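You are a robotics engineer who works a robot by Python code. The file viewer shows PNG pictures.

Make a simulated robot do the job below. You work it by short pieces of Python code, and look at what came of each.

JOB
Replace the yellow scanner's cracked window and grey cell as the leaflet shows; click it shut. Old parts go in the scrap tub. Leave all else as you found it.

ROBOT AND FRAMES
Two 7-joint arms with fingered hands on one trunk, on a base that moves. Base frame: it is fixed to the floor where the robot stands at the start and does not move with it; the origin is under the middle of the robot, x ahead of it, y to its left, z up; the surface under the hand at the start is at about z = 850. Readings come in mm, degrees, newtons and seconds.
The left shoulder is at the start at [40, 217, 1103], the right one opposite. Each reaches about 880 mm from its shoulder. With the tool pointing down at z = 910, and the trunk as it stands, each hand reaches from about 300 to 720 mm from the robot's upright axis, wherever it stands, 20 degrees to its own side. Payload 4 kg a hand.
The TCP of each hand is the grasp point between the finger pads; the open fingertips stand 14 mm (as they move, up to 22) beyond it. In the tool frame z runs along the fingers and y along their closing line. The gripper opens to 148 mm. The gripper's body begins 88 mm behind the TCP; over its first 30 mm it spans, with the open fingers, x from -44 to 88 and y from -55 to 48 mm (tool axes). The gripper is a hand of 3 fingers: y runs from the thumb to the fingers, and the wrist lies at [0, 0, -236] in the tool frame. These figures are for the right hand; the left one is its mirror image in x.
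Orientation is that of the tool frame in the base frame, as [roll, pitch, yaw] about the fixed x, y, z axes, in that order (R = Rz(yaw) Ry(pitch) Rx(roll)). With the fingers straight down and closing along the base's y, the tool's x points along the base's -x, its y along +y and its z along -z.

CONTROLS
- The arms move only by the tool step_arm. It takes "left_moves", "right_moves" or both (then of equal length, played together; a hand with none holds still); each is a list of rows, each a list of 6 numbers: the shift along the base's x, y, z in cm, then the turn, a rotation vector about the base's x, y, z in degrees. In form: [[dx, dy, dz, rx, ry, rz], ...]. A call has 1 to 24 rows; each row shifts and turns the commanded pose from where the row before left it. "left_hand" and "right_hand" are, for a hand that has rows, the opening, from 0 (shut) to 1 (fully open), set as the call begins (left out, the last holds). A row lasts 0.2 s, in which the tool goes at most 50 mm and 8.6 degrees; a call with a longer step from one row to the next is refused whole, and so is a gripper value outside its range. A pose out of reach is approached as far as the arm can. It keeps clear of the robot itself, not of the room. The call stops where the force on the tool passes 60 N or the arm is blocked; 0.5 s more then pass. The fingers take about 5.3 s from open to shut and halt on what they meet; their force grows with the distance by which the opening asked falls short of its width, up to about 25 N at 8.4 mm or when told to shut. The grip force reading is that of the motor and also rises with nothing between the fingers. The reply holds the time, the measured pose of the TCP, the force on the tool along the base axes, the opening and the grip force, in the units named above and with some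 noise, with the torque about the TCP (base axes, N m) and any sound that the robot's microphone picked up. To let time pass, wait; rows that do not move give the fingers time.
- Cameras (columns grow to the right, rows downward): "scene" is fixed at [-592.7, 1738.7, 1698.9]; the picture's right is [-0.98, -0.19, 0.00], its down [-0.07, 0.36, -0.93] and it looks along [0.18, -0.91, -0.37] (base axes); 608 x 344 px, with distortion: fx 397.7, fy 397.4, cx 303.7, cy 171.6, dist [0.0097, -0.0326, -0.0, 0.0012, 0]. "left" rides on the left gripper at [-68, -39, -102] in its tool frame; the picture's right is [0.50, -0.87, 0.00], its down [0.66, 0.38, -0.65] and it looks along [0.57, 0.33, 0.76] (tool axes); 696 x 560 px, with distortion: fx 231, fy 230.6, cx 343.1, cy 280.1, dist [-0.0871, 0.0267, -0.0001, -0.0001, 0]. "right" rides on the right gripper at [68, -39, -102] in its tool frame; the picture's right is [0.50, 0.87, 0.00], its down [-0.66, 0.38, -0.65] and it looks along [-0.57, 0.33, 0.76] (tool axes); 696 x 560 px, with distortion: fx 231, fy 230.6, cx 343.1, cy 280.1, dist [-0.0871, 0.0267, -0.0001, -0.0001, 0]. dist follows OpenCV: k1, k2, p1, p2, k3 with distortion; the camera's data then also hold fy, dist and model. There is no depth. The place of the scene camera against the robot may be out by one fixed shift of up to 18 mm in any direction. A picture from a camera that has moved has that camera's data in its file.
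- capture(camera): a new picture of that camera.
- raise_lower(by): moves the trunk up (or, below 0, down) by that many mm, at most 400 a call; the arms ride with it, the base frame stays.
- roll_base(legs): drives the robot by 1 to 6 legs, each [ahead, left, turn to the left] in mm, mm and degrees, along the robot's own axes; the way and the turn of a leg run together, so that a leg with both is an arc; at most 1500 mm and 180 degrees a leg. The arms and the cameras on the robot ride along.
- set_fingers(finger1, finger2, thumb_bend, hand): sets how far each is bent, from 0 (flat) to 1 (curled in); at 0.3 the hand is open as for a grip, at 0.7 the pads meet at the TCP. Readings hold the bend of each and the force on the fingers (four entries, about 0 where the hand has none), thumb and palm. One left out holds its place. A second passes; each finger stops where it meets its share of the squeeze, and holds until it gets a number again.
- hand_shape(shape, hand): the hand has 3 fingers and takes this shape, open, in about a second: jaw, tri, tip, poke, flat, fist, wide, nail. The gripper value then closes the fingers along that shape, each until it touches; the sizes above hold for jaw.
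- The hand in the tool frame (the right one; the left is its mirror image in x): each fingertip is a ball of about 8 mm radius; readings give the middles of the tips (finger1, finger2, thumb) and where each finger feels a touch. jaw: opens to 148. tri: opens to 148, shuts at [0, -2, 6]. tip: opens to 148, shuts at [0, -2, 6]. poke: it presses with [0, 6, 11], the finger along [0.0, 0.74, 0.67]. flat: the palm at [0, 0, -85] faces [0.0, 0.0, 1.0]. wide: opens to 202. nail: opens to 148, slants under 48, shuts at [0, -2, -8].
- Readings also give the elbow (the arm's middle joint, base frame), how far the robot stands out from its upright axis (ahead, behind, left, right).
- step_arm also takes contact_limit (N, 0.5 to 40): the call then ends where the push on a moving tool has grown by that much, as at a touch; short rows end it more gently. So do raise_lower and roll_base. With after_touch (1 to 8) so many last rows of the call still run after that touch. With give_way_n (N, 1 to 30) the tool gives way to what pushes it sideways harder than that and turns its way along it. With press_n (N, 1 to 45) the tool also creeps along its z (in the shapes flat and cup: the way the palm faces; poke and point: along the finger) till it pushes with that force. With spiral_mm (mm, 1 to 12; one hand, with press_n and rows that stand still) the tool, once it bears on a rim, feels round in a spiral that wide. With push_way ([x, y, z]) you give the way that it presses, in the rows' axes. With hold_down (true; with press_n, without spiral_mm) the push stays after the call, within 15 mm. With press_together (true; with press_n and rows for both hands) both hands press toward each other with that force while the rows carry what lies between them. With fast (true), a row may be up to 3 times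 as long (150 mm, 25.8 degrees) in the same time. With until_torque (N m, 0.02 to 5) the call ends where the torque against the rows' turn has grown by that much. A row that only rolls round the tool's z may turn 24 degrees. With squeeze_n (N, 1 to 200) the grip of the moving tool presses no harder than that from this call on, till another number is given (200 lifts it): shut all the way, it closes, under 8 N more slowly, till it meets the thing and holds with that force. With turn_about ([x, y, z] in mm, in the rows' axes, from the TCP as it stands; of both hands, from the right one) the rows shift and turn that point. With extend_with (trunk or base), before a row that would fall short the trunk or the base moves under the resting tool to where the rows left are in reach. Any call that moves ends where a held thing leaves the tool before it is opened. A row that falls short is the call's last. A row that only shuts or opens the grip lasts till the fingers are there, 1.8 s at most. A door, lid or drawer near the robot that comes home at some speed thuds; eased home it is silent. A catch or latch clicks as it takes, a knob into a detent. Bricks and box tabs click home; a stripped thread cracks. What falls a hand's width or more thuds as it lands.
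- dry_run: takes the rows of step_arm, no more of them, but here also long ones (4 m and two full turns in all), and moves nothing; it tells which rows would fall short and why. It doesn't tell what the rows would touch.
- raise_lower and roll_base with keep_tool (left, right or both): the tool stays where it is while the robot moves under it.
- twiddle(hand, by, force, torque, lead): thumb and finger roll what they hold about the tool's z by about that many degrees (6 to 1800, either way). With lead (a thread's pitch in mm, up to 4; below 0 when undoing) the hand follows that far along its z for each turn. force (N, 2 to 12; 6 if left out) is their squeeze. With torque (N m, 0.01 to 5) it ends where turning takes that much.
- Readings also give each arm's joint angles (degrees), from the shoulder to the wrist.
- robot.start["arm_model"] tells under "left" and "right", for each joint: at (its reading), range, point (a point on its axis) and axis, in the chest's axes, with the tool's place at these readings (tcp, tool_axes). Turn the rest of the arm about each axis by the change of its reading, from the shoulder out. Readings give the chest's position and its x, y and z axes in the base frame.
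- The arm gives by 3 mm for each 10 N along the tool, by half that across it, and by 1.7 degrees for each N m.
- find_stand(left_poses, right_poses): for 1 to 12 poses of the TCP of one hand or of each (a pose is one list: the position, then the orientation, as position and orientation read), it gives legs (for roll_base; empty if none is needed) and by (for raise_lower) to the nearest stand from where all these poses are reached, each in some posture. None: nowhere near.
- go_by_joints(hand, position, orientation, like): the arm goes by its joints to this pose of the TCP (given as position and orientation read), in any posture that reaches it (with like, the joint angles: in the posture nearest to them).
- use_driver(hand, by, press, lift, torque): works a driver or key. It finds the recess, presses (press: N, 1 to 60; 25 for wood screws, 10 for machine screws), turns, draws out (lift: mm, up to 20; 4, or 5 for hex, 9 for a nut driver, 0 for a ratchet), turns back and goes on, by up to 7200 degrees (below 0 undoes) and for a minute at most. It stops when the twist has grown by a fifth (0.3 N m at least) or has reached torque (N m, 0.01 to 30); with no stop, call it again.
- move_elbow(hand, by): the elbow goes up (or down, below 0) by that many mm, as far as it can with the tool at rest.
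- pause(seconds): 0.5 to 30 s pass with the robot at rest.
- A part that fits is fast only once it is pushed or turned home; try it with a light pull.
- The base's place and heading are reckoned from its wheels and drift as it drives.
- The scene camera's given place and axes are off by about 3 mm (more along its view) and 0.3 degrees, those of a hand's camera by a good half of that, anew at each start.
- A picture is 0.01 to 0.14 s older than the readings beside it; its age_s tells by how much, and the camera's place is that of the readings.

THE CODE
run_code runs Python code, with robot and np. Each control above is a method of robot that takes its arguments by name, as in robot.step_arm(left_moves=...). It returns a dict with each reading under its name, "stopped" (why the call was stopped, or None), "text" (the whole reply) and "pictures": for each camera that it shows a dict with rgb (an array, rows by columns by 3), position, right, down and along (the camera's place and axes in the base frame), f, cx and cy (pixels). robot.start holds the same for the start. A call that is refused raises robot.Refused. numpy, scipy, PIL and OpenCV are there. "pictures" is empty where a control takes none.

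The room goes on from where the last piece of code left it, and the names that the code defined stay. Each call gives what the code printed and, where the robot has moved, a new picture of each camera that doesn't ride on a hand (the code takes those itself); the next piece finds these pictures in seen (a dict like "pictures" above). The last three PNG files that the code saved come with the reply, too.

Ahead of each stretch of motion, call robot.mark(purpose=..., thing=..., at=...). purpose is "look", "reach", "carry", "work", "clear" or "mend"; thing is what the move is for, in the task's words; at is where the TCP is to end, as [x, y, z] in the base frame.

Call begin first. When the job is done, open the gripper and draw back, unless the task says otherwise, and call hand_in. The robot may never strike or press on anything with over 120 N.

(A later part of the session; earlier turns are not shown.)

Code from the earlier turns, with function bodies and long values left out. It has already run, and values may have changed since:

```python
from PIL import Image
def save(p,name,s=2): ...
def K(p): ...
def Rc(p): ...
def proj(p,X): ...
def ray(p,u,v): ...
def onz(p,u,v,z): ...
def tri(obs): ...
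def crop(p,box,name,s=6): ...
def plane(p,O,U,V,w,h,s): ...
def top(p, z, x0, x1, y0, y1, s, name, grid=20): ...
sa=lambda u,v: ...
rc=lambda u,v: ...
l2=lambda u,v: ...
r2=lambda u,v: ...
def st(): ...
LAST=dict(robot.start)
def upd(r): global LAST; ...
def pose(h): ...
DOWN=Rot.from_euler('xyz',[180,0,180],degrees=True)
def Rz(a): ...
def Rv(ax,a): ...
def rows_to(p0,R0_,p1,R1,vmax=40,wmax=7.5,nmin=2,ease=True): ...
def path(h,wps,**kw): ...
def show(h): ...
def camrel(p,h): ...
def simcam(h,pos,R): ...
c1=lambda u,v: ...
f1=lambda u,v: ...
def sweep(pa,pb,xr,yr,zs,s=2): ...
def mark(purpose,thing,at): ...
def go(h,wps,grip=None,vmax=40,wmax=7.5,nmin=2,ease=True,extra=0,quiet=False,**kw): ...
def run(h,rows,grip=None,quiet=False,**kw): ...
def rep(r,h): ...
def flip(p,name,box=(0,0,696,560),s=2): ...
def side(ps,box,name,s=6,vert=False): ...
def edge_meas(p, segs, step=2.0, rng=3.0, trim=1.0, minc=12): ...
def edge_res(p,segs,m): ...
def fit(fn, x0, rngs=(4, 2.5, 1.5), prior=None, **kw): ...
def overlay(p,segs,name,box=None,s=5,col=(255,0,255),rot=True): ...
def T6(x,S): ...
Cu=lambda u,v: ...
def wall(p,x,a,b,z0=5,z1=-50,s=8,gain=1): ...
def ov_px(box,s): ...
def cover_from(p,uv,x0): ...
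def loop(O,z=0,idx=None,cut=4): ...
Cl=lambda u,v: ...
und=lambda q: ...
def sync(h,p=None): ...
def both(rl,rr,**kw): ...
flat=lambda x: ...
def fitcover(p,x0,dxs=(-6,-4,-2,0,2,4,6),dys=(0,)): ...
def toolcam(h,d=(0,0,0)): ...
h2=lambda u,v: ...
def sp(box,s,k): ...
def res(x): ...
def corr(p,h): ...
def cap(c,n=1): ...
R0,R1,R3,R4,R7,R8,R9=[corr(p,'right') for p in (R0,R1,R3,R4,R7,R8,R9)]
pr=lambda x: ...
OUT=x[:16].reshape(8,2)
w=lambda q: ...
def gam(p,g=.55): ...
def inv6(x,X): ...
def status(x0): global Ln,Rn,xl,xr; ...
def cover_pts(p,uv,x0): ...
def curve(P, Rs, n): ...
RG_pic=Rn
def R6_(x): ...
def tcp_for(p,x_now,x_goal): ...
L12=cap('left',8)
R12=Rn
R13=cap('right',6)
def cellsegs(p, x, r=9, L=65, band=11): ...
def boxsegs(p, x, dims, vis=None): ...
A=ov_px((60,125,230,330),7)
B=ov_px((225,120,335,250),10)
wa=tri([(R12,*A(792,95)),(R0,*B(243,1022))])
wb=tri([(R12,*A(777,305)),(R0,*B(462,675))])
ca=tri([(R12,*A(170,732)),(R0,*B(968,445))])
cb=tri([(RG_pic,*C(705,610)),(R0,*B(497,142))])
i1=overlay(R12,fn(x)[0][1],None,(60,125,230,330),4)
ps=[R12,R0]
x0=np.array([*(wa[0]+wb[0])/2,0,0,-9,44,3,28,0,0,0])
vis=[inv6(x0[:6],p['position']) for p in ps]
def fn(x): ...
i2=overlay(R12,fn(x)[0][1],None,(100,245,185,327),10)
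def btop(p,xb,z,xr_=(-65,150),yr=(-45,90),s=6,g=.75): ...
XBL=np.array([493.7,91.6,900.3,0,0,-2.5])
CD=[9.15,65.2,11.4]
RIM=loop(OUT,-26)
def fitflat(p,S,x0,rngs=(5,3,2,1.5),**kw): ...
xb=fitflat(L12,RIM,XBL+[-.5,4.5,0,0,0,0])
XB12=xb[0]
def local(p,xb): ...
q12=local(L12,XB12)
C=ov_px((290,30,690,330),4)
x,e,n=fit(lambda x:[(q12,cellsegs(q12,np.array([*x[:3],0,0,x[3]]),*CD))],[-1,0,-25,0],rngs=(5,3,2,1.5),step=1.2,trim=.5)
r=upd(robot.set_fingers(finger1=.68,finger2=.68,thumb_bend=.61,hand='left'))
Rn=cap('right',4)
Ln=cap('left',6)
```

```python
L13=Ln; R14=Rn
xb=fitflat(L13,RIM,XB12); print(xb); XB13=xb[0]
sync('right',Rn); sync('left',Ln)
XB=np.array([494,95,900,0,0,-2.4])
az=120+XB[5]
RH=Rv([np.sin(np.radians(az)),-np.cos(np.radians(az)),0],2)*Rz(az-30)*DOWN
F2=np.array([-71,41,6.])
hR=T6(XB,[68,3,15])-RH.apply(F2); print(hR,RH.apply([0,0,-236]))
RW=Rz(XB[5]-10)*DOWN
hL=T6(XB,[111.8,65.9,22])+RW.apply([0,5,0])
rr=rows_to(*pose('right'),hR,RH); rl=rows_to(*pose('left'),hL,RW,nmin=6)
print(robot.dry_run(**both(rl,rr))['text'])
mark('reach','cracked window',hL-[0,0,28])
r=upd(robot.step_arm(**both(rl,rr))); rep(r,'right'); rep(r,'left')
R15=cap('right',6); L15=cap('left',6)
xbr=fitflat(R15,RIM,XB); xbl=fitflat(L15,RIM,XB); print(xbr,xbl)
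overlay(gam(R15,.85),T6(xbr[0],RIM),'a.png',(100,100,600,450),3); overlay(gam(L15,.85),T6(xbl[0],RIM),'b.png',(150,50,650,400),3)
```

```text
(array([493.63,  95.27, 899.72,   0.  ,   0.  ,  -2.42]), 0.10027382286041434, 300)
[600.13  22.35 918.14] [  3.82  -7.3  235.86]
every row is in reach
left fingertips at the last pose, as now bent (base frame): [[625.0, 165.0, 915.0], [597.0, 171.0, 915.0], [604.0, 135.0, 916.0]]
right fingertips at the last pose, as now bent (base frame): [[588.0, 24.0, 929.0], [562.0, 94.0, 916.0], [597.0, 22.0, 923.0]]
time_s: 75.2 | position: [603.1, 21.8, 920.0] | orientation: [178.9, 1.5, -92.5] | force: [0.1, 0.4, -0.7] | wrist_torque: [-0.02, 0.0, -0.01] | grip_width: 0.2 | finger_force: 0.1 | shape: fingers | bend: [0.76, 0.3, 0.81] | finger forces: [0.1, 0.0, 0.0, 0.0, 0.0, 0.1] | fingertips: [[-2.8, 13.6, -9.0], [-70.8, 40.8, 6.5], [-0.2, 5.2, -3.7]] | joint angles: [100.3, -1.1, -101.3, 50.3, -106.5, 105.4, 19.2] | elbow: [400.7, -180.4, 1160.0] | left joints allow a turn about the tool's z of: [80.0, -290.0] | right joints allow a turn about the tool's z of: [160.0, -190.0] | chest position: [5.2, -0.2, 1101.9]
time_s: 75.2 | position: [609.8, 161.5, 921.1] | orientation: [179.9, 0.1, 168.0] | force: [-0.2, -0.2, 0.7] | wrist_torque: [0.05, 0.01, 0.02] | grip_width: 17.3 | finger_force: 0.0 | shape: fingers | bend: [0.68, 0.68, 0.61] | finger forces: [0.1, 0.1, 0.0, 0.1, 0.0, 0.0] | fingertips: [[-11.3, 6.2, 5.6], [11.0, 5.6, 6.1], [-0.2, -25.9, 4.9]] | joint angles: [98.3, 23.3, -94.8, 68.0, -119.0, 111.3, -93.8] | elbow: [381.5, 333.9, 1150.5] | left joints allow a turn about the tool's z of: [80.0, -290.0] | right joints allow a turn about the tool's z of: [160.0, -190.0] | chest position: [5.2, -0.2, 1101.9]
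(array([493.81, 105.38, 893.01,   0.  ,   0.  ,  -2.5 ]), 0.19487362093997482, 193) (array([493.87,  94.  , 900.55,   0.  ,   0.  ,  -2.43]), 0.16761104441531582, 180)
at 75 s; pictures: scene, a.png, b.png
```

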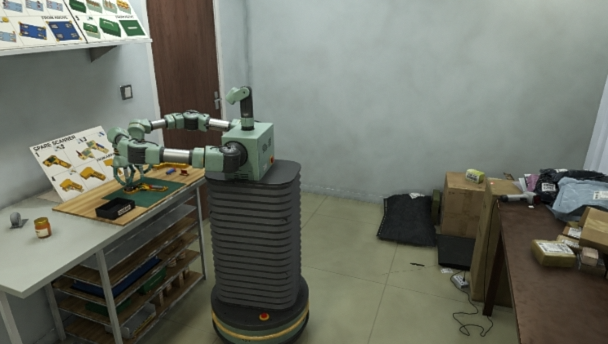

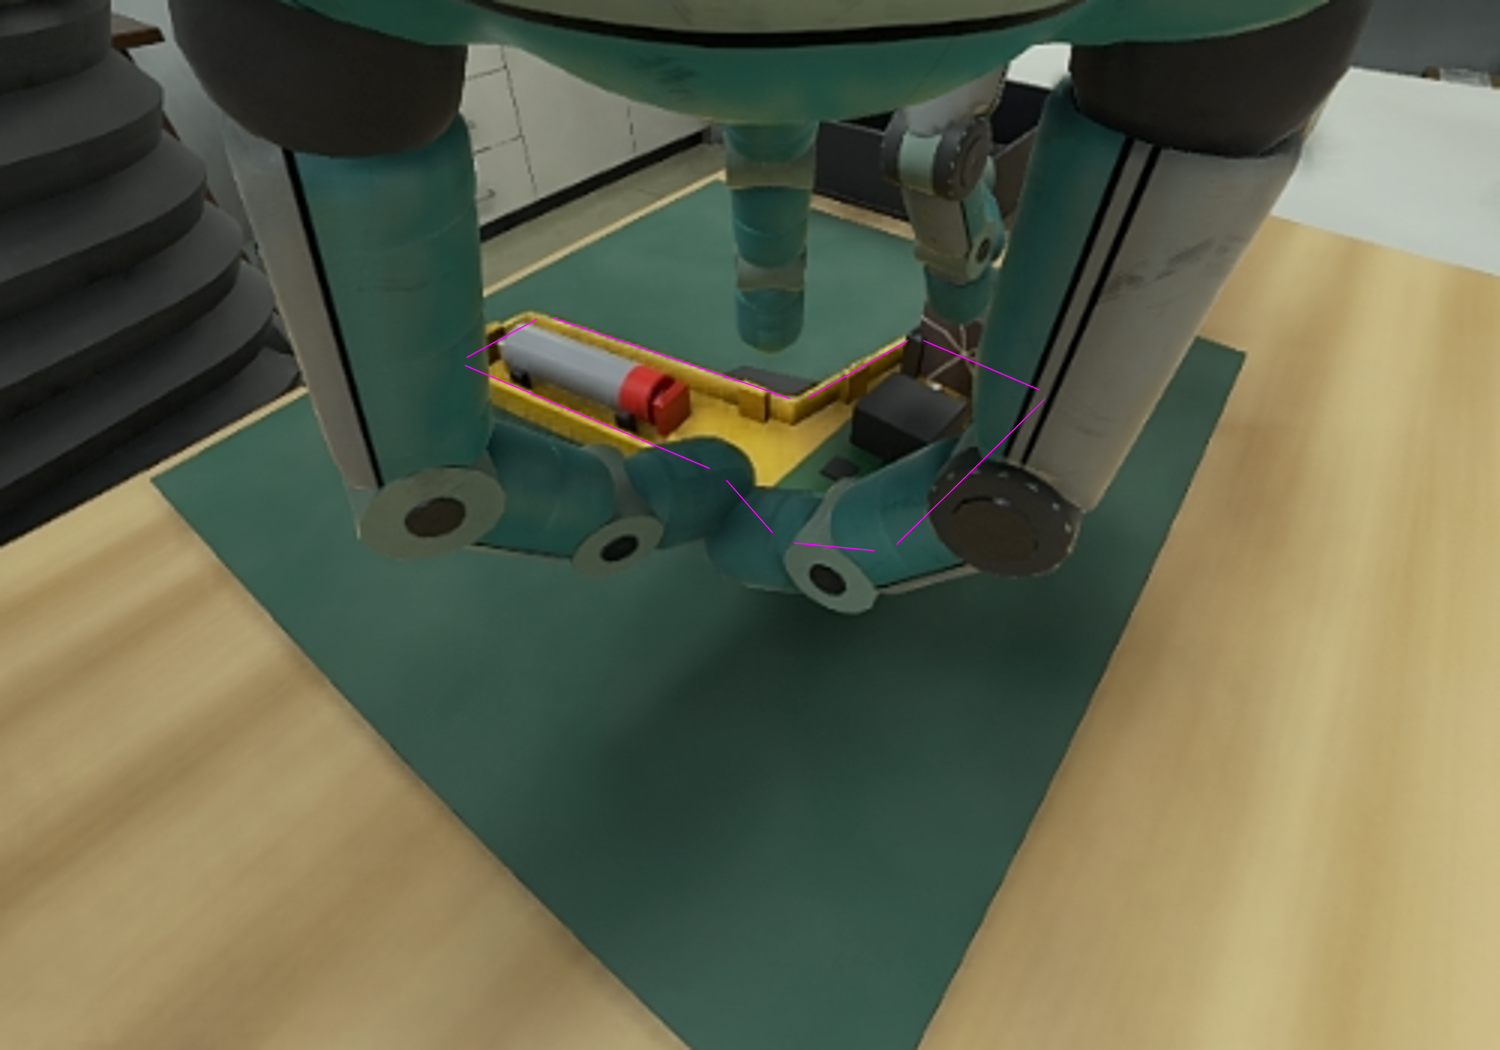

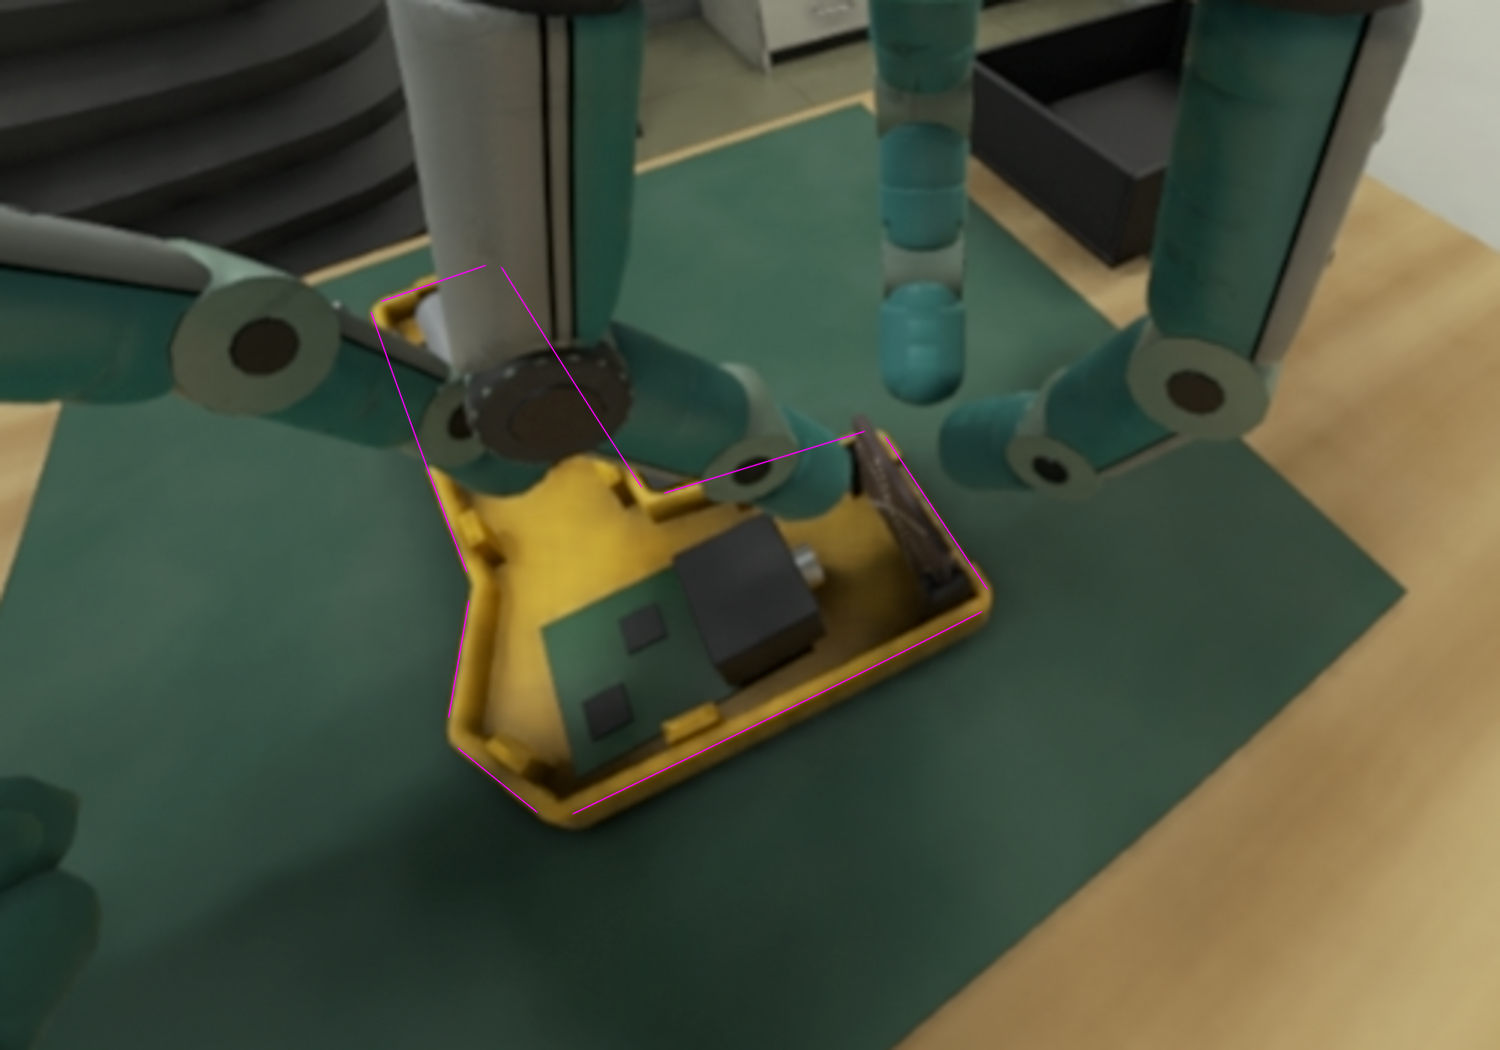

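```python
XB15=xbl[0]
qs=[local(L12,XB12),local(L13,XB13),local(L15,XB15)]
def wintop(x,L=40.3,T=3): return T6(x,loop(np.array([[-L/2,-T/2],[L/2,-T/2],[L/2,T/2],[-L/2,T/2]]),0,cut=0))
x,e,n=fit(lambda x:[(q,wintop(np.array([*x[:3],0,0,x[3]]),x[4])) for q in qs[:2]],[111.8,65.9,-5,-10,40],rngs=(2,1.5),step=1,trim=.6,minc=6); print('old window',x,e,n)
x,e,n=fit(lambda x:[(q,cellsegs(q,np.array([*x[:3],0,0,x[3]]),*CD)) for q in qs[:2]],[0,0.5,-24,0],rngs=(3,2,1.5),step=1.2,trim=.5); print('old cell',x,e,n)
C=ov_px((150,50,650,400),3); print(onz(qs[2],*C(861,418),-4.7))
sync('right',R15); sync('left',L15)
mark('reach',"scanner's lower shell",T6(XB,[68,3,-27])-RH.apply(F2))
r=go('right',[(T6(XB,[68,3,-20])-RH.apply(F2),RH)],vmax=12)
r=run('right',[[0,0,-.2,0,0,0]]*8,contact_limit=7)
mark('reach','cracked window',hL-[0,0,28])
g=T6(XB15,[111.8,65.9,-7])+RW.apply([0,4.5,0])
r=go('left',[(g,RW)],vmax=10,contact_limit=3)
L16=cap('left',6); R16=cap('right',4)
xbl=fitflat(L16,RIM,XB); print(xbl)
print('left tips in shell frame',inv6(np.array([*T6(xbl[0],[111.8,65.9,-4.7]),0,0,xbl[0][5]-10]),L16['tcp']+L16['R'].apply(LAST['left_fingertips'])))
overlay(gam(R16,.75),T6(XB,RIM),'a.png',(150,200,550,420),3); overlay(gam(L16,.7),T6(xbl[0],np.concatenate([RIM,wintop(np.array([111.8,65.9,-4.7,0,0,-10]))])),'b.png',(230,130,560,380),4)
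```

```text
old window [112.13  65.7   -0.26  -9.4   38.7 ] 0.11295668624972184 160
old cell [ -0.71   0.38 -23.94  -0.04] 0.20681635316866284 253
[93.46 69.72 -4.7 ]
time_s: 76.7 | position: [599.1, 20.1, 881.3] | orientation: [178.9, 1.4, -92.5] | force: [0.6, 0.0, -0.4] | wrist_torque: [0.01, 0.0, -0.01] | grip_width: 0.2 | finger_force: 0.1 | shape: fingers | bend: [0.76, 0.3, 0.81] | finger forces: [0.0, 0.0, 0.0, 0.0, 0.0, 0.0] | fingertips: [[-2.8, 13.6, -9.0], [-70.8, 40.8, 6.5], [-0.2, 5.2, -3.7]] | joint angles: [96.7, 0.1, -101.4, 53.4, -107.7, 101.4, 23.0] | elbow: [405.4, -184.8, 1140.2] | right joints allow a turn about the tool's z of: [170.0, -190.0] | chest position: [5.3, -0.2, 1101.9]
time_s: 78.7 | position: [599.4, 20.8, 875.4] | orientation: [178.5, 2.5, -92.4] | force: [-0.6, -0.2, 1.7] | wrist_torque: [0.17, 0.07, 0.02] | grip_width: 0.2 | finger_force: 0.8 | shape: fingers | bend: [0.76, 0.31, 0.81] | finger forces: [0.0, 1.8, 0.0, 0.0, 0.0, 0.0] | fingertips: [[-2.8, 13.9, -10.1], [-69.7, 40.2, 5.9], [-0.2, 5.2, -3.7]] | touch: [-, [-68.9, 39.8, 12.6], -] | joint angles: [95.8, 0.5, -101.0, 53.4, -107.3, 100.5, 22.9] | elbow: [403.8, -190.3, 1134.4] | right joints allow a turn about the tool's z of: [170.0, -190.0] | chest position: [4.9, 0.0, 1101.9] | stopped in row 8 (right hand): the force on the tool changed by as much as was asked; the commanded pose now lies on the row's line, as far along as the tool got
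time_s: 80.9 | position: [609.9, 159.5, 898.6] | orientation: [180.0, 0.0, 167.5] | force: [0.4, -0.4, -0.7] | wrist_torque: [0.0, -0.02, 0.02] | grip_width: 16.0 | finger_force: 0.1 | shape: fingers | bend: [0.69, 0.68, 0.61] | finger forces: [0.1, 0.0, 0.1, 0.0, 0.0, 0.0] | fingertips: [[-9.9, 5.7, 5.4], [11.0, 5.6, 6.1], [-0.1, -24.1, 6.3]] | joint angles: [95.9, 23.3, -94.7, 68.4, -119.3, 108.9, -92.6] | elbow: [390.1, 333.6, 1132.5] | left joints allow a turn about the tool's z of: [80.0, -280.0] | chest position: [5.1, 1.2, 1101.8] | stopped in row 4 (left hand): the force on the tool changed by as much as was asked; the commanded pose now lies on the row's line, as far along as the tool got
(array([492.98,  91.85, 898.51,   0.  ,   0.  ,  -1.13]), 0.20476009165791692, 161)
left tips in shell frame [[ 12.46   9.38  -1.09]
 [ -8.44   9.78  -1.79]
 [  1.96 -20.17  -2.  ]]
at 81 s; pictures: scene, a.png, b.png
```

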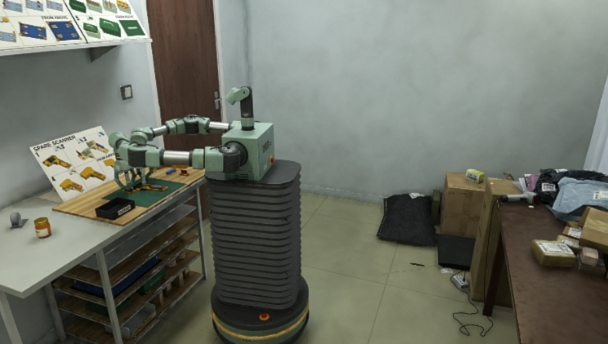

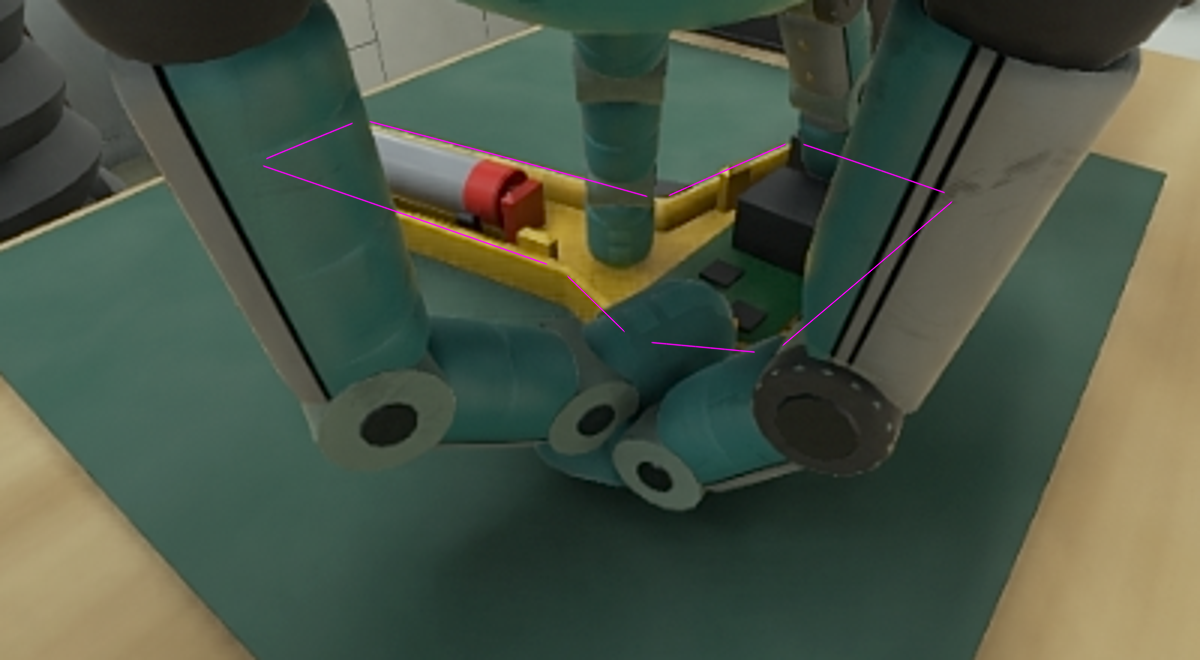

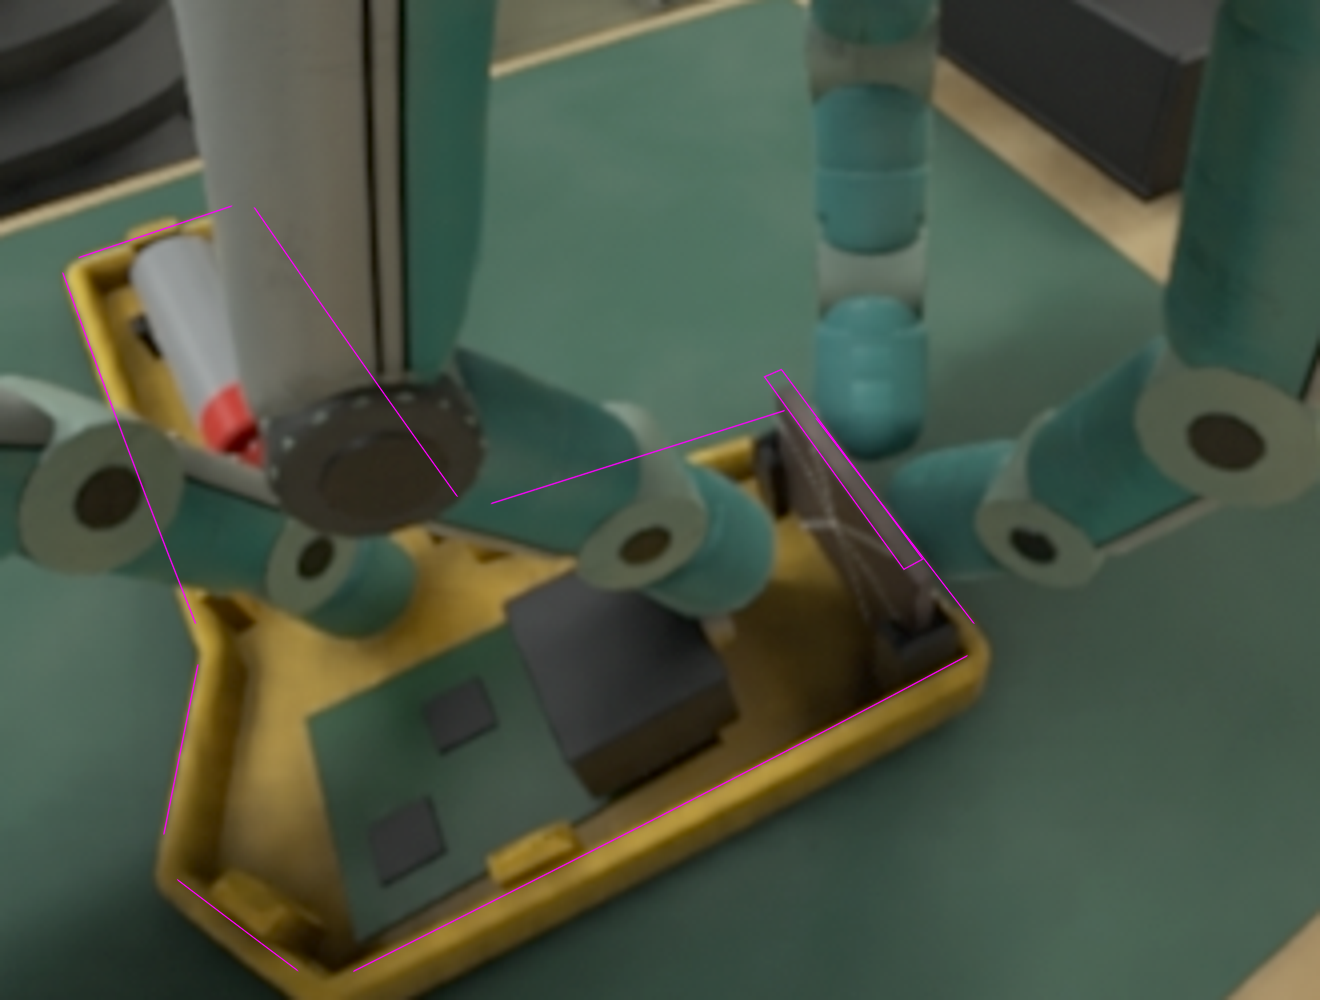

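```python
A=ov_px((0,0,696,450),2); B=ov_px((150,50,650,400),3); C=ov_px((290,30,690,330),4)
q12,q13,q15=qs
F={'pcb1':[(q13,*A(392,723)),(q15,*B(541,629)),(q12,*C(533,989))],
 'pcb2':[(q13,*A(403,890)),(q15,*B(579,777))],
 'pcb3':[(q13,*A(565,626)),(q12,*C(1023,720))],
 'e1':[(q13,*A(492,677)),(q15,*B(673,556)),(q12,*C(805,861))],
 'e2':[(q13,*A(519,795)),(q15,*B(721,668)),(q12,*C(850,1205))],
 'e3':[(q13,*A(607,740)),(q15,*B(821,617)),(q12,*C(1118,1020))],
 'e4':[(q13,*A(567,635)),(q12,*C(1028,738))],
 'c1':[(q13,*A(454,718)),(q15,*B(618,619)),(q12,*C(704,970))],
 'c2':[(q13,*A(460,753)),(q15,*B(631,655)),(q12,*C(713,1068))],
 'c3':[(q13,*A(491,734)),(q15,*B(667,637)),(q12,*C(805,1012))],
 'c4':[(q13,*A(484,701)),(q15,*B(653,603)),(q12,*C(793,920))],
 'd1':[(q13,*A(417,805)),(q15,*B(583,702))],
 'd2':[(q13,*A(421,851)),(q15,*B(594,740))],
 'd3':[(q13,*A(457,827)),(q15,*B(634,720))],
 'd4':[(q13,*A(450,784)),(q15,*B(622,684)),(q12,*C(678,1162))]}
FP={}
for k,o in F.items():
    FP[k],e=tri(o); print(k,FP[k],e)
```

```text
pcb1 [ 77.16 -13.71 -32.99] [array([-0. , -0.2]), array([0.5, 0.3]), array([-0.9, -0.2])]
pcb2 [111.57 -19.49 -34.23] [array([-1.2, -0.1]), array([0.9, 0.2])]
pcb3 [ 88.2   40.29 -26.24] [array([-0.3,  0.3]), array([ 0.4, -0.5])]
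e1 [ 89.87  19.42 -16.5 ] [array([-0.2, -0.8]), array([0.4, 0.1]), array([-0.5,  0.8])]
e2 [116.52  15.13 -17.23] [array([-1.5, -0.5]), array([2.1, 0.7]), array([-1.7, -0.4])]
e3 [120.13  37.27 -19.37] [array([-1. ,  0.9]), array([1.3, 0.3]), array([-0.8, -2. ])]
e4 [ 91.56  40.35 -22.73] [array([-0.6,  0.7]), array([ 0.8, -1. ])]
c1 [ 87.95   2.22 -30.31] [array([ 0.2, -0.2]), array([0.1, 0.2]), array([-0.6, -0.1])]
c2 [ 96.39   0.6  -31.52] [array([-0.4, -0. ]), array([0.8, 0.3]), array([-0.8, -0.6])]
c3 [ 97.71   8.99 -31.94] [array([-0.2, -0. ]), array([0.6, 0.2]), array([-0.6, -0.5])]
c4 [ 89.09  10.41 -31.47] [array([0.3, 0.1]), array([-0.1,  0. ]), array([-0.2, -0.3])]
d1 [ 99.4  -12.09 -31.68] [array([-0.7, -0.1]), array([0.5, 0.1])]
d2 [108.38 -13.16 -30.94] [array([-0.7, -0.1]), array([0.5, 0.1])]
d3 [110.15  -4.64 -30.52] [array([-0.6, -0.1]), array([0.5, 0.1])]
d4 [100.87  -3.83 -31.98] [array([-0.9,  0.1]), array([0.8, 0.2]), array([-0.1, -0.6])]
at 81 s; pictures: none, as the robot has not moved
```

```python
def rect(cx,cy,z,L,W,yaw=-10,idx=None): return T6(np.array([cx,cy,z,0,0,yaw]),loop(np.array([[-L/2,-W/2],[L/2,-W/2],[L/2,W/2],[-L/2,W/2]]),0,idx,cut=0))
def rimsegs(c,zt=-26,zb=-37):
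    S=[]
    for i in range(8):
        a,b=OUT[i],OUT[(i+1)%8]; nrm=np.array([-(b-a)[1],(b-a)[0]])
        S.append(loop(OUT,zb if (c[:2]-a)@nrm>0 else zt,[i])[0])
    return np.array(S)
def inner(m):
    return np.concatenate([rect(m[0],m[1],m[2],m[3],m[4]),rect(m[5],m[6],m[7],36,56,idx=[0,3]),rect(m[8],m[9],m[10],m[11],m[11]),rect(m[12],m[13],m[10],m[11],m[11])])
M0=np.array([105.3,28.2,-17.5,27,23, 99.3,10.9,-33, 92.7,5.5,-31.3,9,104.7,-8.4])
f4=lambda x:np.array([*x[:3],0,0,x[3]])
vs=[(L12,XB12),(L13,XB13),(L15,XB15),(L16,XB15+[0,0,-.5,0,0,0])]
cs=[inv6(x,p['position']) for p,x in vs]
def fn(x): return [(gam(p,.7) if False else p,T6(f4(x[16+4*i:20+4*i]),np.concatenate([inner(x[:14]),rimsegs(cs[i],-26,x[15])]))) for i,(p,_) in enumerate(vs)]
x0=np.concatenate([M0,[-26,-37]]+[[*v[:3],v[5]] for _,v in vs])
x,e,n=fit(fn,x0,rngs=(4,3,2,1.5),step=1.5,trim=.8,minc=5,prior=lambda x:(x[14:16]-[-26,-37])*.5); print(x[:16],x[16:].reshape(-1,4),e,n)
MI=x[:14]; ZB=x[15]; INN=inner(MI); XB12,XB13,XB15,XB16=[f4(v) for v in x[16:].reshape(-1,4)]
def fitbase(p,x0,rngs=(4,3,2,1.5)):
    S=np.concatenate([INN,rimsegs(inv6(x0,p['position']),-26,ZB)])
    x,e,n=fitflat(p,S,x0,rngs=rngs,minc=5); return x,e,n,T6(x,S)
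q12,q13,q15,q16=[local(p,x) for p,x in((L12,XB12),(L13,XB13),(L15,XB15),(L16,XB16))]
x,e,n=fit(lambda x:[(q,wintop(f4(x),40)) for q in (q12,q13,q15,q16)],[111.8,65.9,-5,-10],rngs=(2.5,2,1.5),step=1,trim=.6,minc=5); print('old window',x,e,n); WSLOT=f4(x)
x,e,n=fit(lambda x:[(q,cellsegs(q,f4(x),*CD)) for q in (q12,q13,q16)],[0,0.5,-24,0],rngs=(3,2,1.5),step=1.2,trim=.5); print('old cell',x,e,n); CSLOT=f4(x)
overlay(gam(L16,.7),np.concatenate([fitbase(L16,XB16)[3],T6(XB16,wintop(WSLOT))]),'b.png',(230,110,560,380),4)
def comp(a,b): return np.array([*T6(a,b[:3]),*(R6_(a)*R6_(b)).as_euler('xyz',degrees=True)])
def tips(p,h): return p['tcp']+p['R'].apply(LAST[h+'_fingertips'])
print('left tips in window frame',inv6(comp(XB16,WSLOT),tips(L16,'left')))
```

```text
[104.36  28.11 -17.07  27.06  23.49  99.06  10.8  -32.74  92.63   5.45 -31.53   9.47 104.58  -8.55 -26.   -25.23] [[494.62  95.31 900.88  -2.4 ]
 [493.6   95.38 899.82  -2.47]
 [494.61  94.19 901.51  -2.31]
 [496.31  91.76 899.66  -1.64]] 0.19433854725061045 1477
old window [111.47  65.78  -4.24  -9.31] 0.2065736515682062 301
old cell [ -0.61   0.34 -24.01  -0.  ] 0.20430157530278675 331
left tips in window frame [[  8.78   9.85  -2.7 ]
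 [-12.11  10.31  -3.4 ]
 [ -1.82 -19.68  -3.61]]
at 81 s; pictures: b.png
```

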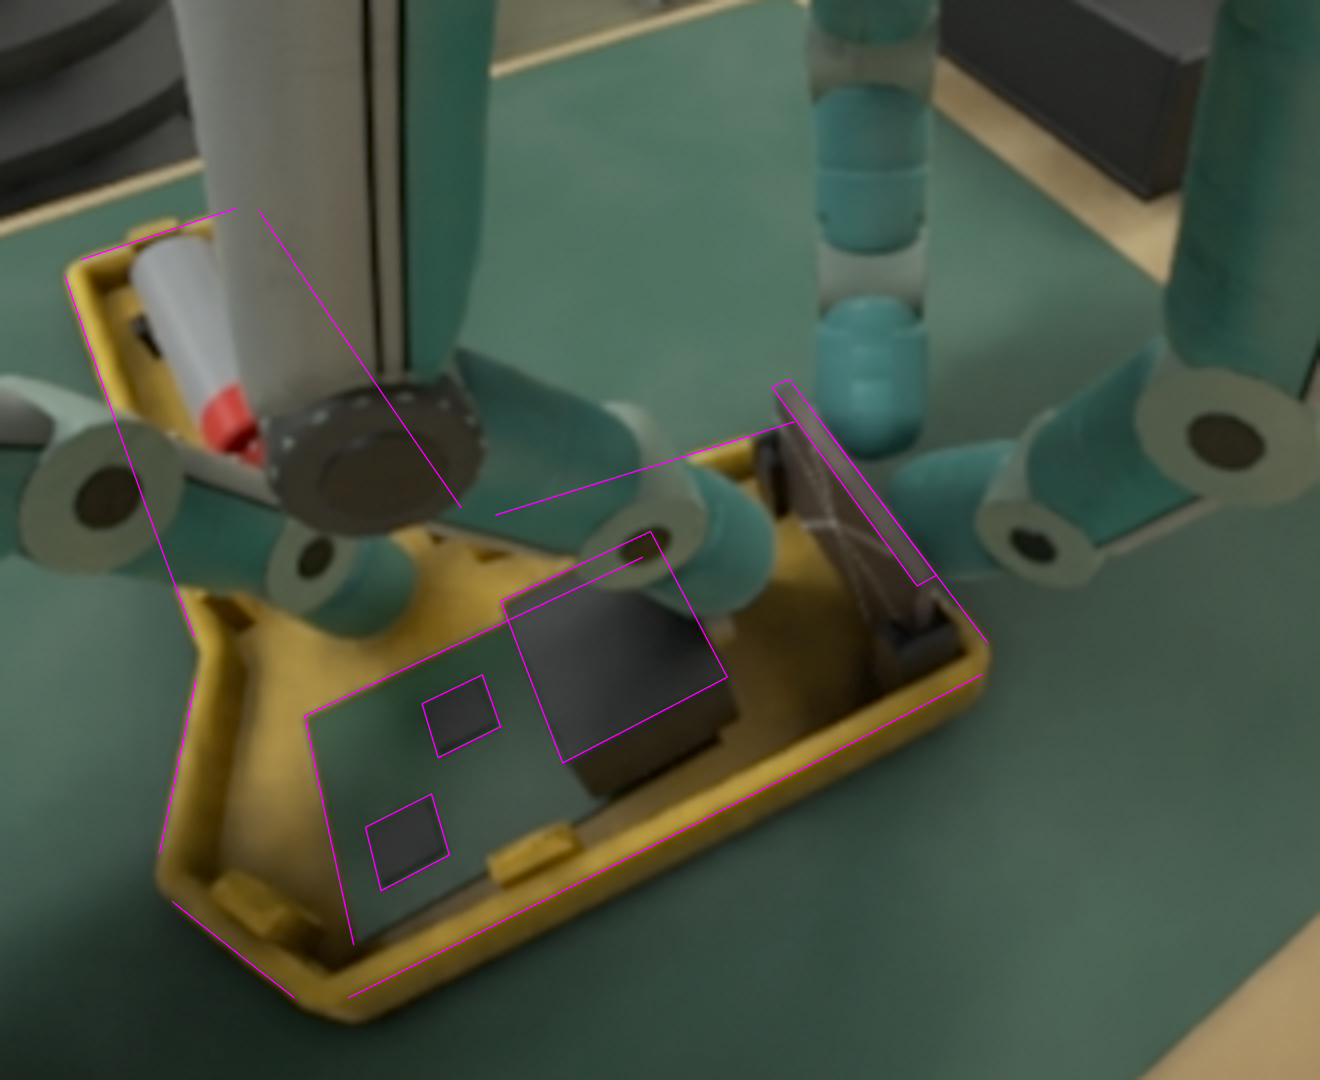

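```python
vs=[(L12,XB12),(L13,XB13),(L15,XB15),(L16,XB16)]
x0=np.concatenate([MI,[-26,-36.5]]+[[*v[:3],v[5]] for _,v in vs])
x,e,n=fit(fn,x0,rngs=(2.5,2,1.5),step=1.5,trim=.8,minc=5,prior=lambda x:(x[14:16]-[-26,-36.5])*.5); print(x[:16],x[16:].reshape(-1,4),e,n)
MI=x[:14]; ZB=x[15]; INN=inner(MI); XB12,XB13,XB15,XB16=[f4(v) for v in x[16:].reshape(-1,4)]
q12,q13,q15,q16=[local(p,x) for p,x in((L12,XB12),(L13,XB13),(L15,XB15),(L16,XB16))]
x,e,n=fit(lambda x:[(q,wintop(f4(x),40)) for q in (q12,q13,q15,q16)],[111.8,65.9,-5,-10],rngs=(2.5,2,1.5),step=1,trim=.6,minc=5); print('old window',x,e,n); WSLOT=f4(x)
XW=comp(XB16,WSLOT); print(inv6(XW,tips(L16,'left')))
sync('left',L16)
g=T6(XW,[0,2.6,-2.5])
# turn that keeps the pressing finger down against the wrist's give
ax=np.array([-np.sin(np.radians(az)),np.cos(np.radians(az)),0])
rr=[[0,0,-.1,*(ax*.35)]]*4
rl=rows_to(*pose('left'),g,Rz(XW[5])*DOWN,nmin=4,ease=False)
r=upd(robot.step_arm(**both(rl+[[0]*6]*2,rr))); rep(r,'right'); rep(r,'left')
r=upd(robot.set_fingers(thumb_bend=.76,hand='left')); rep(r,'left'); rep(r,'right')
L17=cap('left',6); xb=fitbase(L17,XB16); print(xb[:3],inv6(comp(xb[0],WSLOT),tips(L17,'left')))
overlay(gam(L17,.7),np.concatenate([xb[3],T6(xb[0],wintop(WSLOT))]),'b.png',(230,110,560,380),4)
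```

```text
[104.38  28.16 -16.8   26.99  23.47  99.06  10.89 -32.54  92.62   5.52 -31.34   9.43 104.52  -8.47 -26.   -35.75] [[494.63  95.28 900.84  -2.38]
 [493.62  95.27 899.73  -2.43]
 [494.86  94.18 901.66  -2.31]
 [496.51  91.75 899.72  -1.64]] 0.16227754527199673 1440
old window [111.47  65.79  -4.44  -9.36] 0.22554040801632996 302
[[  8.55   9.83  -2.55]
 [-12.34  10.27  -3.25]
 [ -2.02 -19.71  -3.46]]
time_s: 83.0 | position: [597.4, 21.4, 874.0] | orientation: [179.1, 1.6, -92.3] | force: [1.1, 1.0, 6.7] | mean force: [0.78, 1.63, 6.53] | wrist_torque: [0.53, 0.26, -0.15] | grip_width: 12.5 | finger_force: 2.7 | shape: fingers | bend: [0.88, 0.27, 0.88] | finger forces: [0.1, 6.2, 0.0, 0.0, 0.0, 0.1] | fingertips: [[-14.7, -4.5, -24.7], [-73.0, 43.3, 3.8], [0.5, 10.1, -5.9]] | touch: [-, [-73.9, 42.9, 9.6], -] | joint angles: [95.8, 0.0, -101.5, 53.1, -107.8, 100.4, 23.0] | elbow: [402.3, -188.6, 1134.9] | left joints allow a turn about the tool's z of: [80.0, -280.0] | right joints allow a turn about the tool's z of: [170.0, -190.0] | chest position: [4.2, -0.0, 1103.4]
time_s: 83.0 | position: [609.6, 158.3, 897.5] | orientation: [-179.5, 0.0, 168.8] | force: [-1.2, 0.6, 9.6] | mean force: [-1.91, 0.26, 8.3] | wrist_torque: [-0.16, 0.06, -0.04] | grip_width: 16.7 | finger_force: 5.7 | shape: fingers | bend: [0.68, 0.68, 0.61] | finger forces: [0.0, 0.0, 0.0, 0.1, 10.5, 0.1] | fingertips: [[-10.2, 7.0, 5.5], [11.0, 5.6, 6.1], [-0.1, -24.1, 6.3]] | touch: [-, -, [1.4, -25.2, 15.5]] | joint angles: [95.6, 22.9, -94.4, 67.3, -119.1, 108.8, -91.8] | elbow: [386.4, 332.8, 1132.5] | left joints allow a turn about the tool's z of: [80.0, -280.0] | right joints allow a turn about the tool's z of: [170.0, -190.0] | chest position: [4.2, -0.0, 1103.4]
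time_s: 84.4 | position: [610.5, 155.7, 892.8] | orientation: [-179.8, -0.1, 169.0] | force: [-0.4, -3.7, 1.1] | mean force: [-0.39, -0.9, 2.36] | wrist_torque: [-0.03, 0.0, -0.01] | grip_width: 4.3 | finger_force: 2.8 | shape: fingers | bend: [0.68, 0.67, 0.7] | finger forces: [0.6, 0.5, 0.0, 0.0, 4.7, 0.1] | fingertips: [[-10.0, 6.6, 6.1], [11.0, 7.0, 6.3], [0.2, -10.2, 7.5]] | touch: [[-10.7, -0.8, 6.6], [11.5, -0.4, 6.6], [0.5, -4.4, 8.0]] | joint angles: [95.3, 22.8, -94.6, 67.6, -119.4, 108.6, -91.3] | elbow: [386.6, 330.1, 1131.6] | chest position: [5.2, -0.9, 1101.7]
time_s: 84.4 | position: [597.0, 21.2, 874.5] | orientation: [179.0, 1.8, -92.0] | force: [0.3, 1.2, 7.8] | mean force: [-0.34, 1.74, 7.95] | wrist_torque: [0.54, 0.32, -0.08] | grip_width: 12.5 | finger_force: 3.4 | shape: fingers | bend: [0.88, 0.29, 0.88] | finger forces: [0.0, 6.8, 0.1, 0.1, 0.0, 0.1] | fingertips: [[-14.7, -4.5, -24.7], [-73.8, 42.4, 4.8], [0.5, 10.1, -5.9]] | touch: [-, [-72.4, 41.9, 11.0], -] | joint angles: [95.9, 0.2, -101.4, 53.4, -107.6, 100.5, 22.9] | elbow: [403.7, -189.9, 1132.5] | chest position: [5.2, -0.9, 1101.7]
(array([497.29,  91.88, 900.06,   0.  ,   0.  ,  -1.4 ]), 0.19920569304084834, 383) [[  9.46   8.57  -8.88]
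 [-11.54   9.04  -8.97]
 [ -0.81  -8.2  -10.2 ]]
at 84 s; pictures: scene, b.png
```

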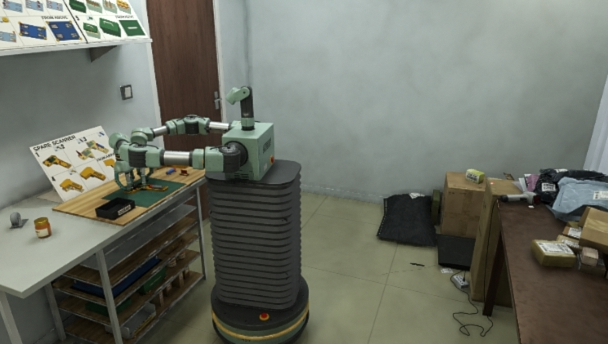

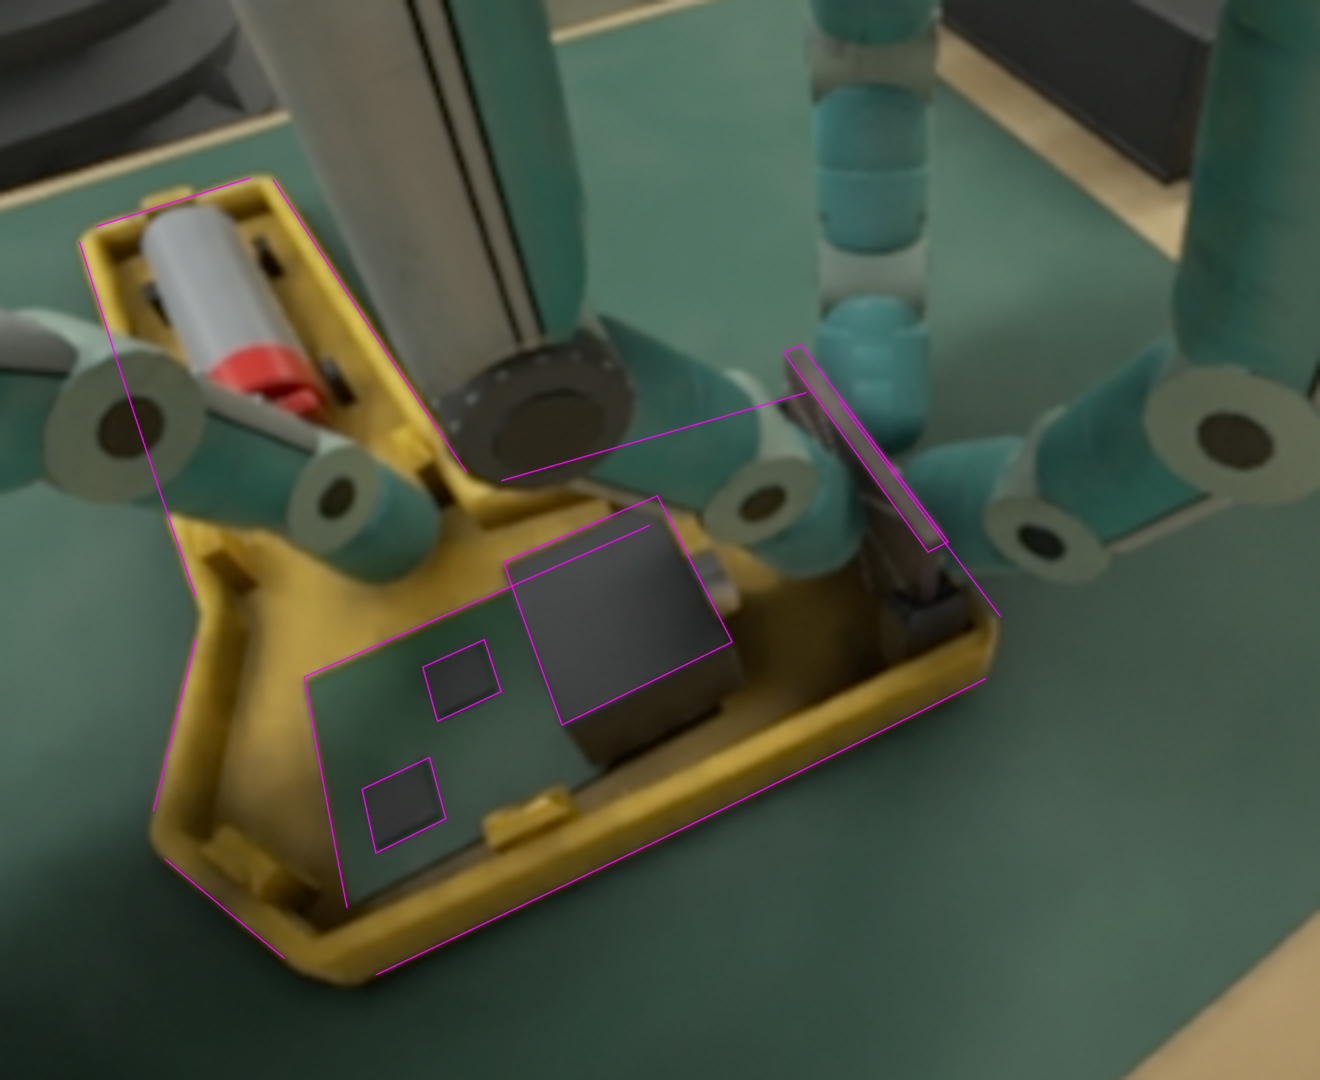

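```python
XB17=xb[0]
mark('work','cracked window',[610,156,915])
r=upd(robot.step_arm(**both([[0,-.05,0.03,0,0,0]]*3+[[0]*6]*2,[[0,0,-.1,*(ax*.35)]]*4))); rep(r,'right'); rep(r,'left')
r=run('left',[[0,0,.1,0,0,0]]*6); rep(r,'right')
L18=cap('left',6); R18=cap('right',4); xb=fitbase(L18,XB17); print(xb[:3],inv6(comp(xb[0],WSLOT),tips(L18,'left')))
overlay(gam(L18,.7),np.concatenate([xb[3],T6(xb[0],wintop(WSLOT))]),'b.png',(230,110,560,380),4)
```

```text
time_s: 86.0 | position: [597.8, 19.6, 874.2] | orientation: [179.3, 1.7, -92.3] | force: [1.5, 2.2, 15.0] | wrist_torque: [1.16, 0.62, -0.22] | grip_width: 12.5 | finger_force: 7.9 | shape: fingers | bend: [0.88, 0.29, 0.88] | finger forces: [0.0, 15.3, 0.0, 0.0, 0.0, 0.1] | fingertips: [[-14.7, -4.5, -24.7], [-73.8, 42.4, 4.8], [0.5, 10.1, -5.9]] | touch: [-, [-75.8, 44.4, 11.4], -] | joint angles: [95.9, 0.3, -101.4, 53.9, -107.9, 100.1, 23.7] | elbow: [404.2, -188.7, 1134.9] | left joints allow a turn about the tool's z of: [80.0, -280.0] | right joints allow a turn about the tool's z of: [150.0, -190.0] | chest position: [4.8, -0.8, 1101.7]
time_s: 86.0 | position: [609.0, 156.4, 894.4] | orientation: [-179.8, -0.1, 169.0] | force: [-0.5, -2.8, 1.6] | wrist_torque: [-0.07, -0.01, 0.01] | grip_width: 3.3 | finger_force: 9.3 | shape: fingers | bend: [0.67, 0.68, 0.7] | finger forces: [3.9, 3.3, 0.0, 0.0, 9.8, 0.1] | fingertips: [[-11.0, 7.9, 5.8], [11.0, 7.8, 5.7], [0.1, -8.4, 11.0]] | touch: [[-11.2, 1.3, 6.0], [9.5, 0.9, 6.1], [-0.3, -1.1, 11.3]] | joint angles: [95.4, 22.7, -94.6, 67.7, -119.4, 108.7, -91.1] | elbow: [386.6, 329.3, 1133.8] | left joints allow a turn about the tool's z of: [80.0, -280.0] | right joints allow a turn about the tool's z of: [150.0, -190.0] | chest position: [4.8, -0.8, 1101.7]
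time_s: 87.5 | position: [610.3, 156.1, 898.6] | orientation: [-179.8, -0.1, 169.1] | force: [-0.3, -1.5, -0.8] | wrist_torque: [-0.06, 0.01, 0.02] | grip_width: 3.3 | finger_force: 7.8 | shape: fingers | bend: [0.68, 0.68, 0.7] | finger forces: [3.9, 3.0, 0.0, 0.0, 8.7, 0.1] | fingertips: [[-11.0, 7.9, 5.8], [10.0, 6.2, 5.9], [0.1, -8.4, 11.0]] | touch: [[-10.6, 1.3, 6.3], [10.0, -1.0, 5.8], [-0.1, -1.5, 10.1]] | joint angles: [95.9, 22.5, -94.7, 67.5, -119.2, 109.1, -91.3] | elbow: [387.1, 331.4, 1135.0] | left joints allow a turn about the tool's z of: [80.0, -280.0] | chest position: [4.7, -0.6, 1101.7]
time_s: 87.5 | position: [597.4, 20.1, 874.5] | orientation: [179.2, 1.9, -92.0] | force: [1.1, 2.1, 16.4] | wrist_torque: [1.2, 0.6, -0.14] | grip_width: 12.5 | finger_force: 7.8 | shape: fingers | bend: [0.88, 0.29, 0.88] | finger forces: [0.0, 15.8, 0.0, 0.1, 0.1, 0.0] | fingertips: [[-14.7, -4.5, -24.7], [-72.1, 40.5, 5.9], [0.5, 10.1, -5.9]] | touch: [-, [-74.4, 44.2, 10.6], -] | joint angles: [95.9, 0.3, -101.3, 53.9, -107.8, 100.1, 23.5] | elbow: [404.2, -188.7, 1134.9] | left joints allow a turn about the tool's z of: [80.0, -280.0] | chest position: [4.7, -0.6, 1101.7]
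(array([496.51,  89.96, 901.38,   0.  ,   0.  ,  -1.07]), 0.1971493779203228, 403) [[ 10.63   7.47  -2.55]
 [-10.39   5.94  -2.61]
 [ -0.61  -8.75  -7.72]]
at 87 s; pictures: scene, b.png
```

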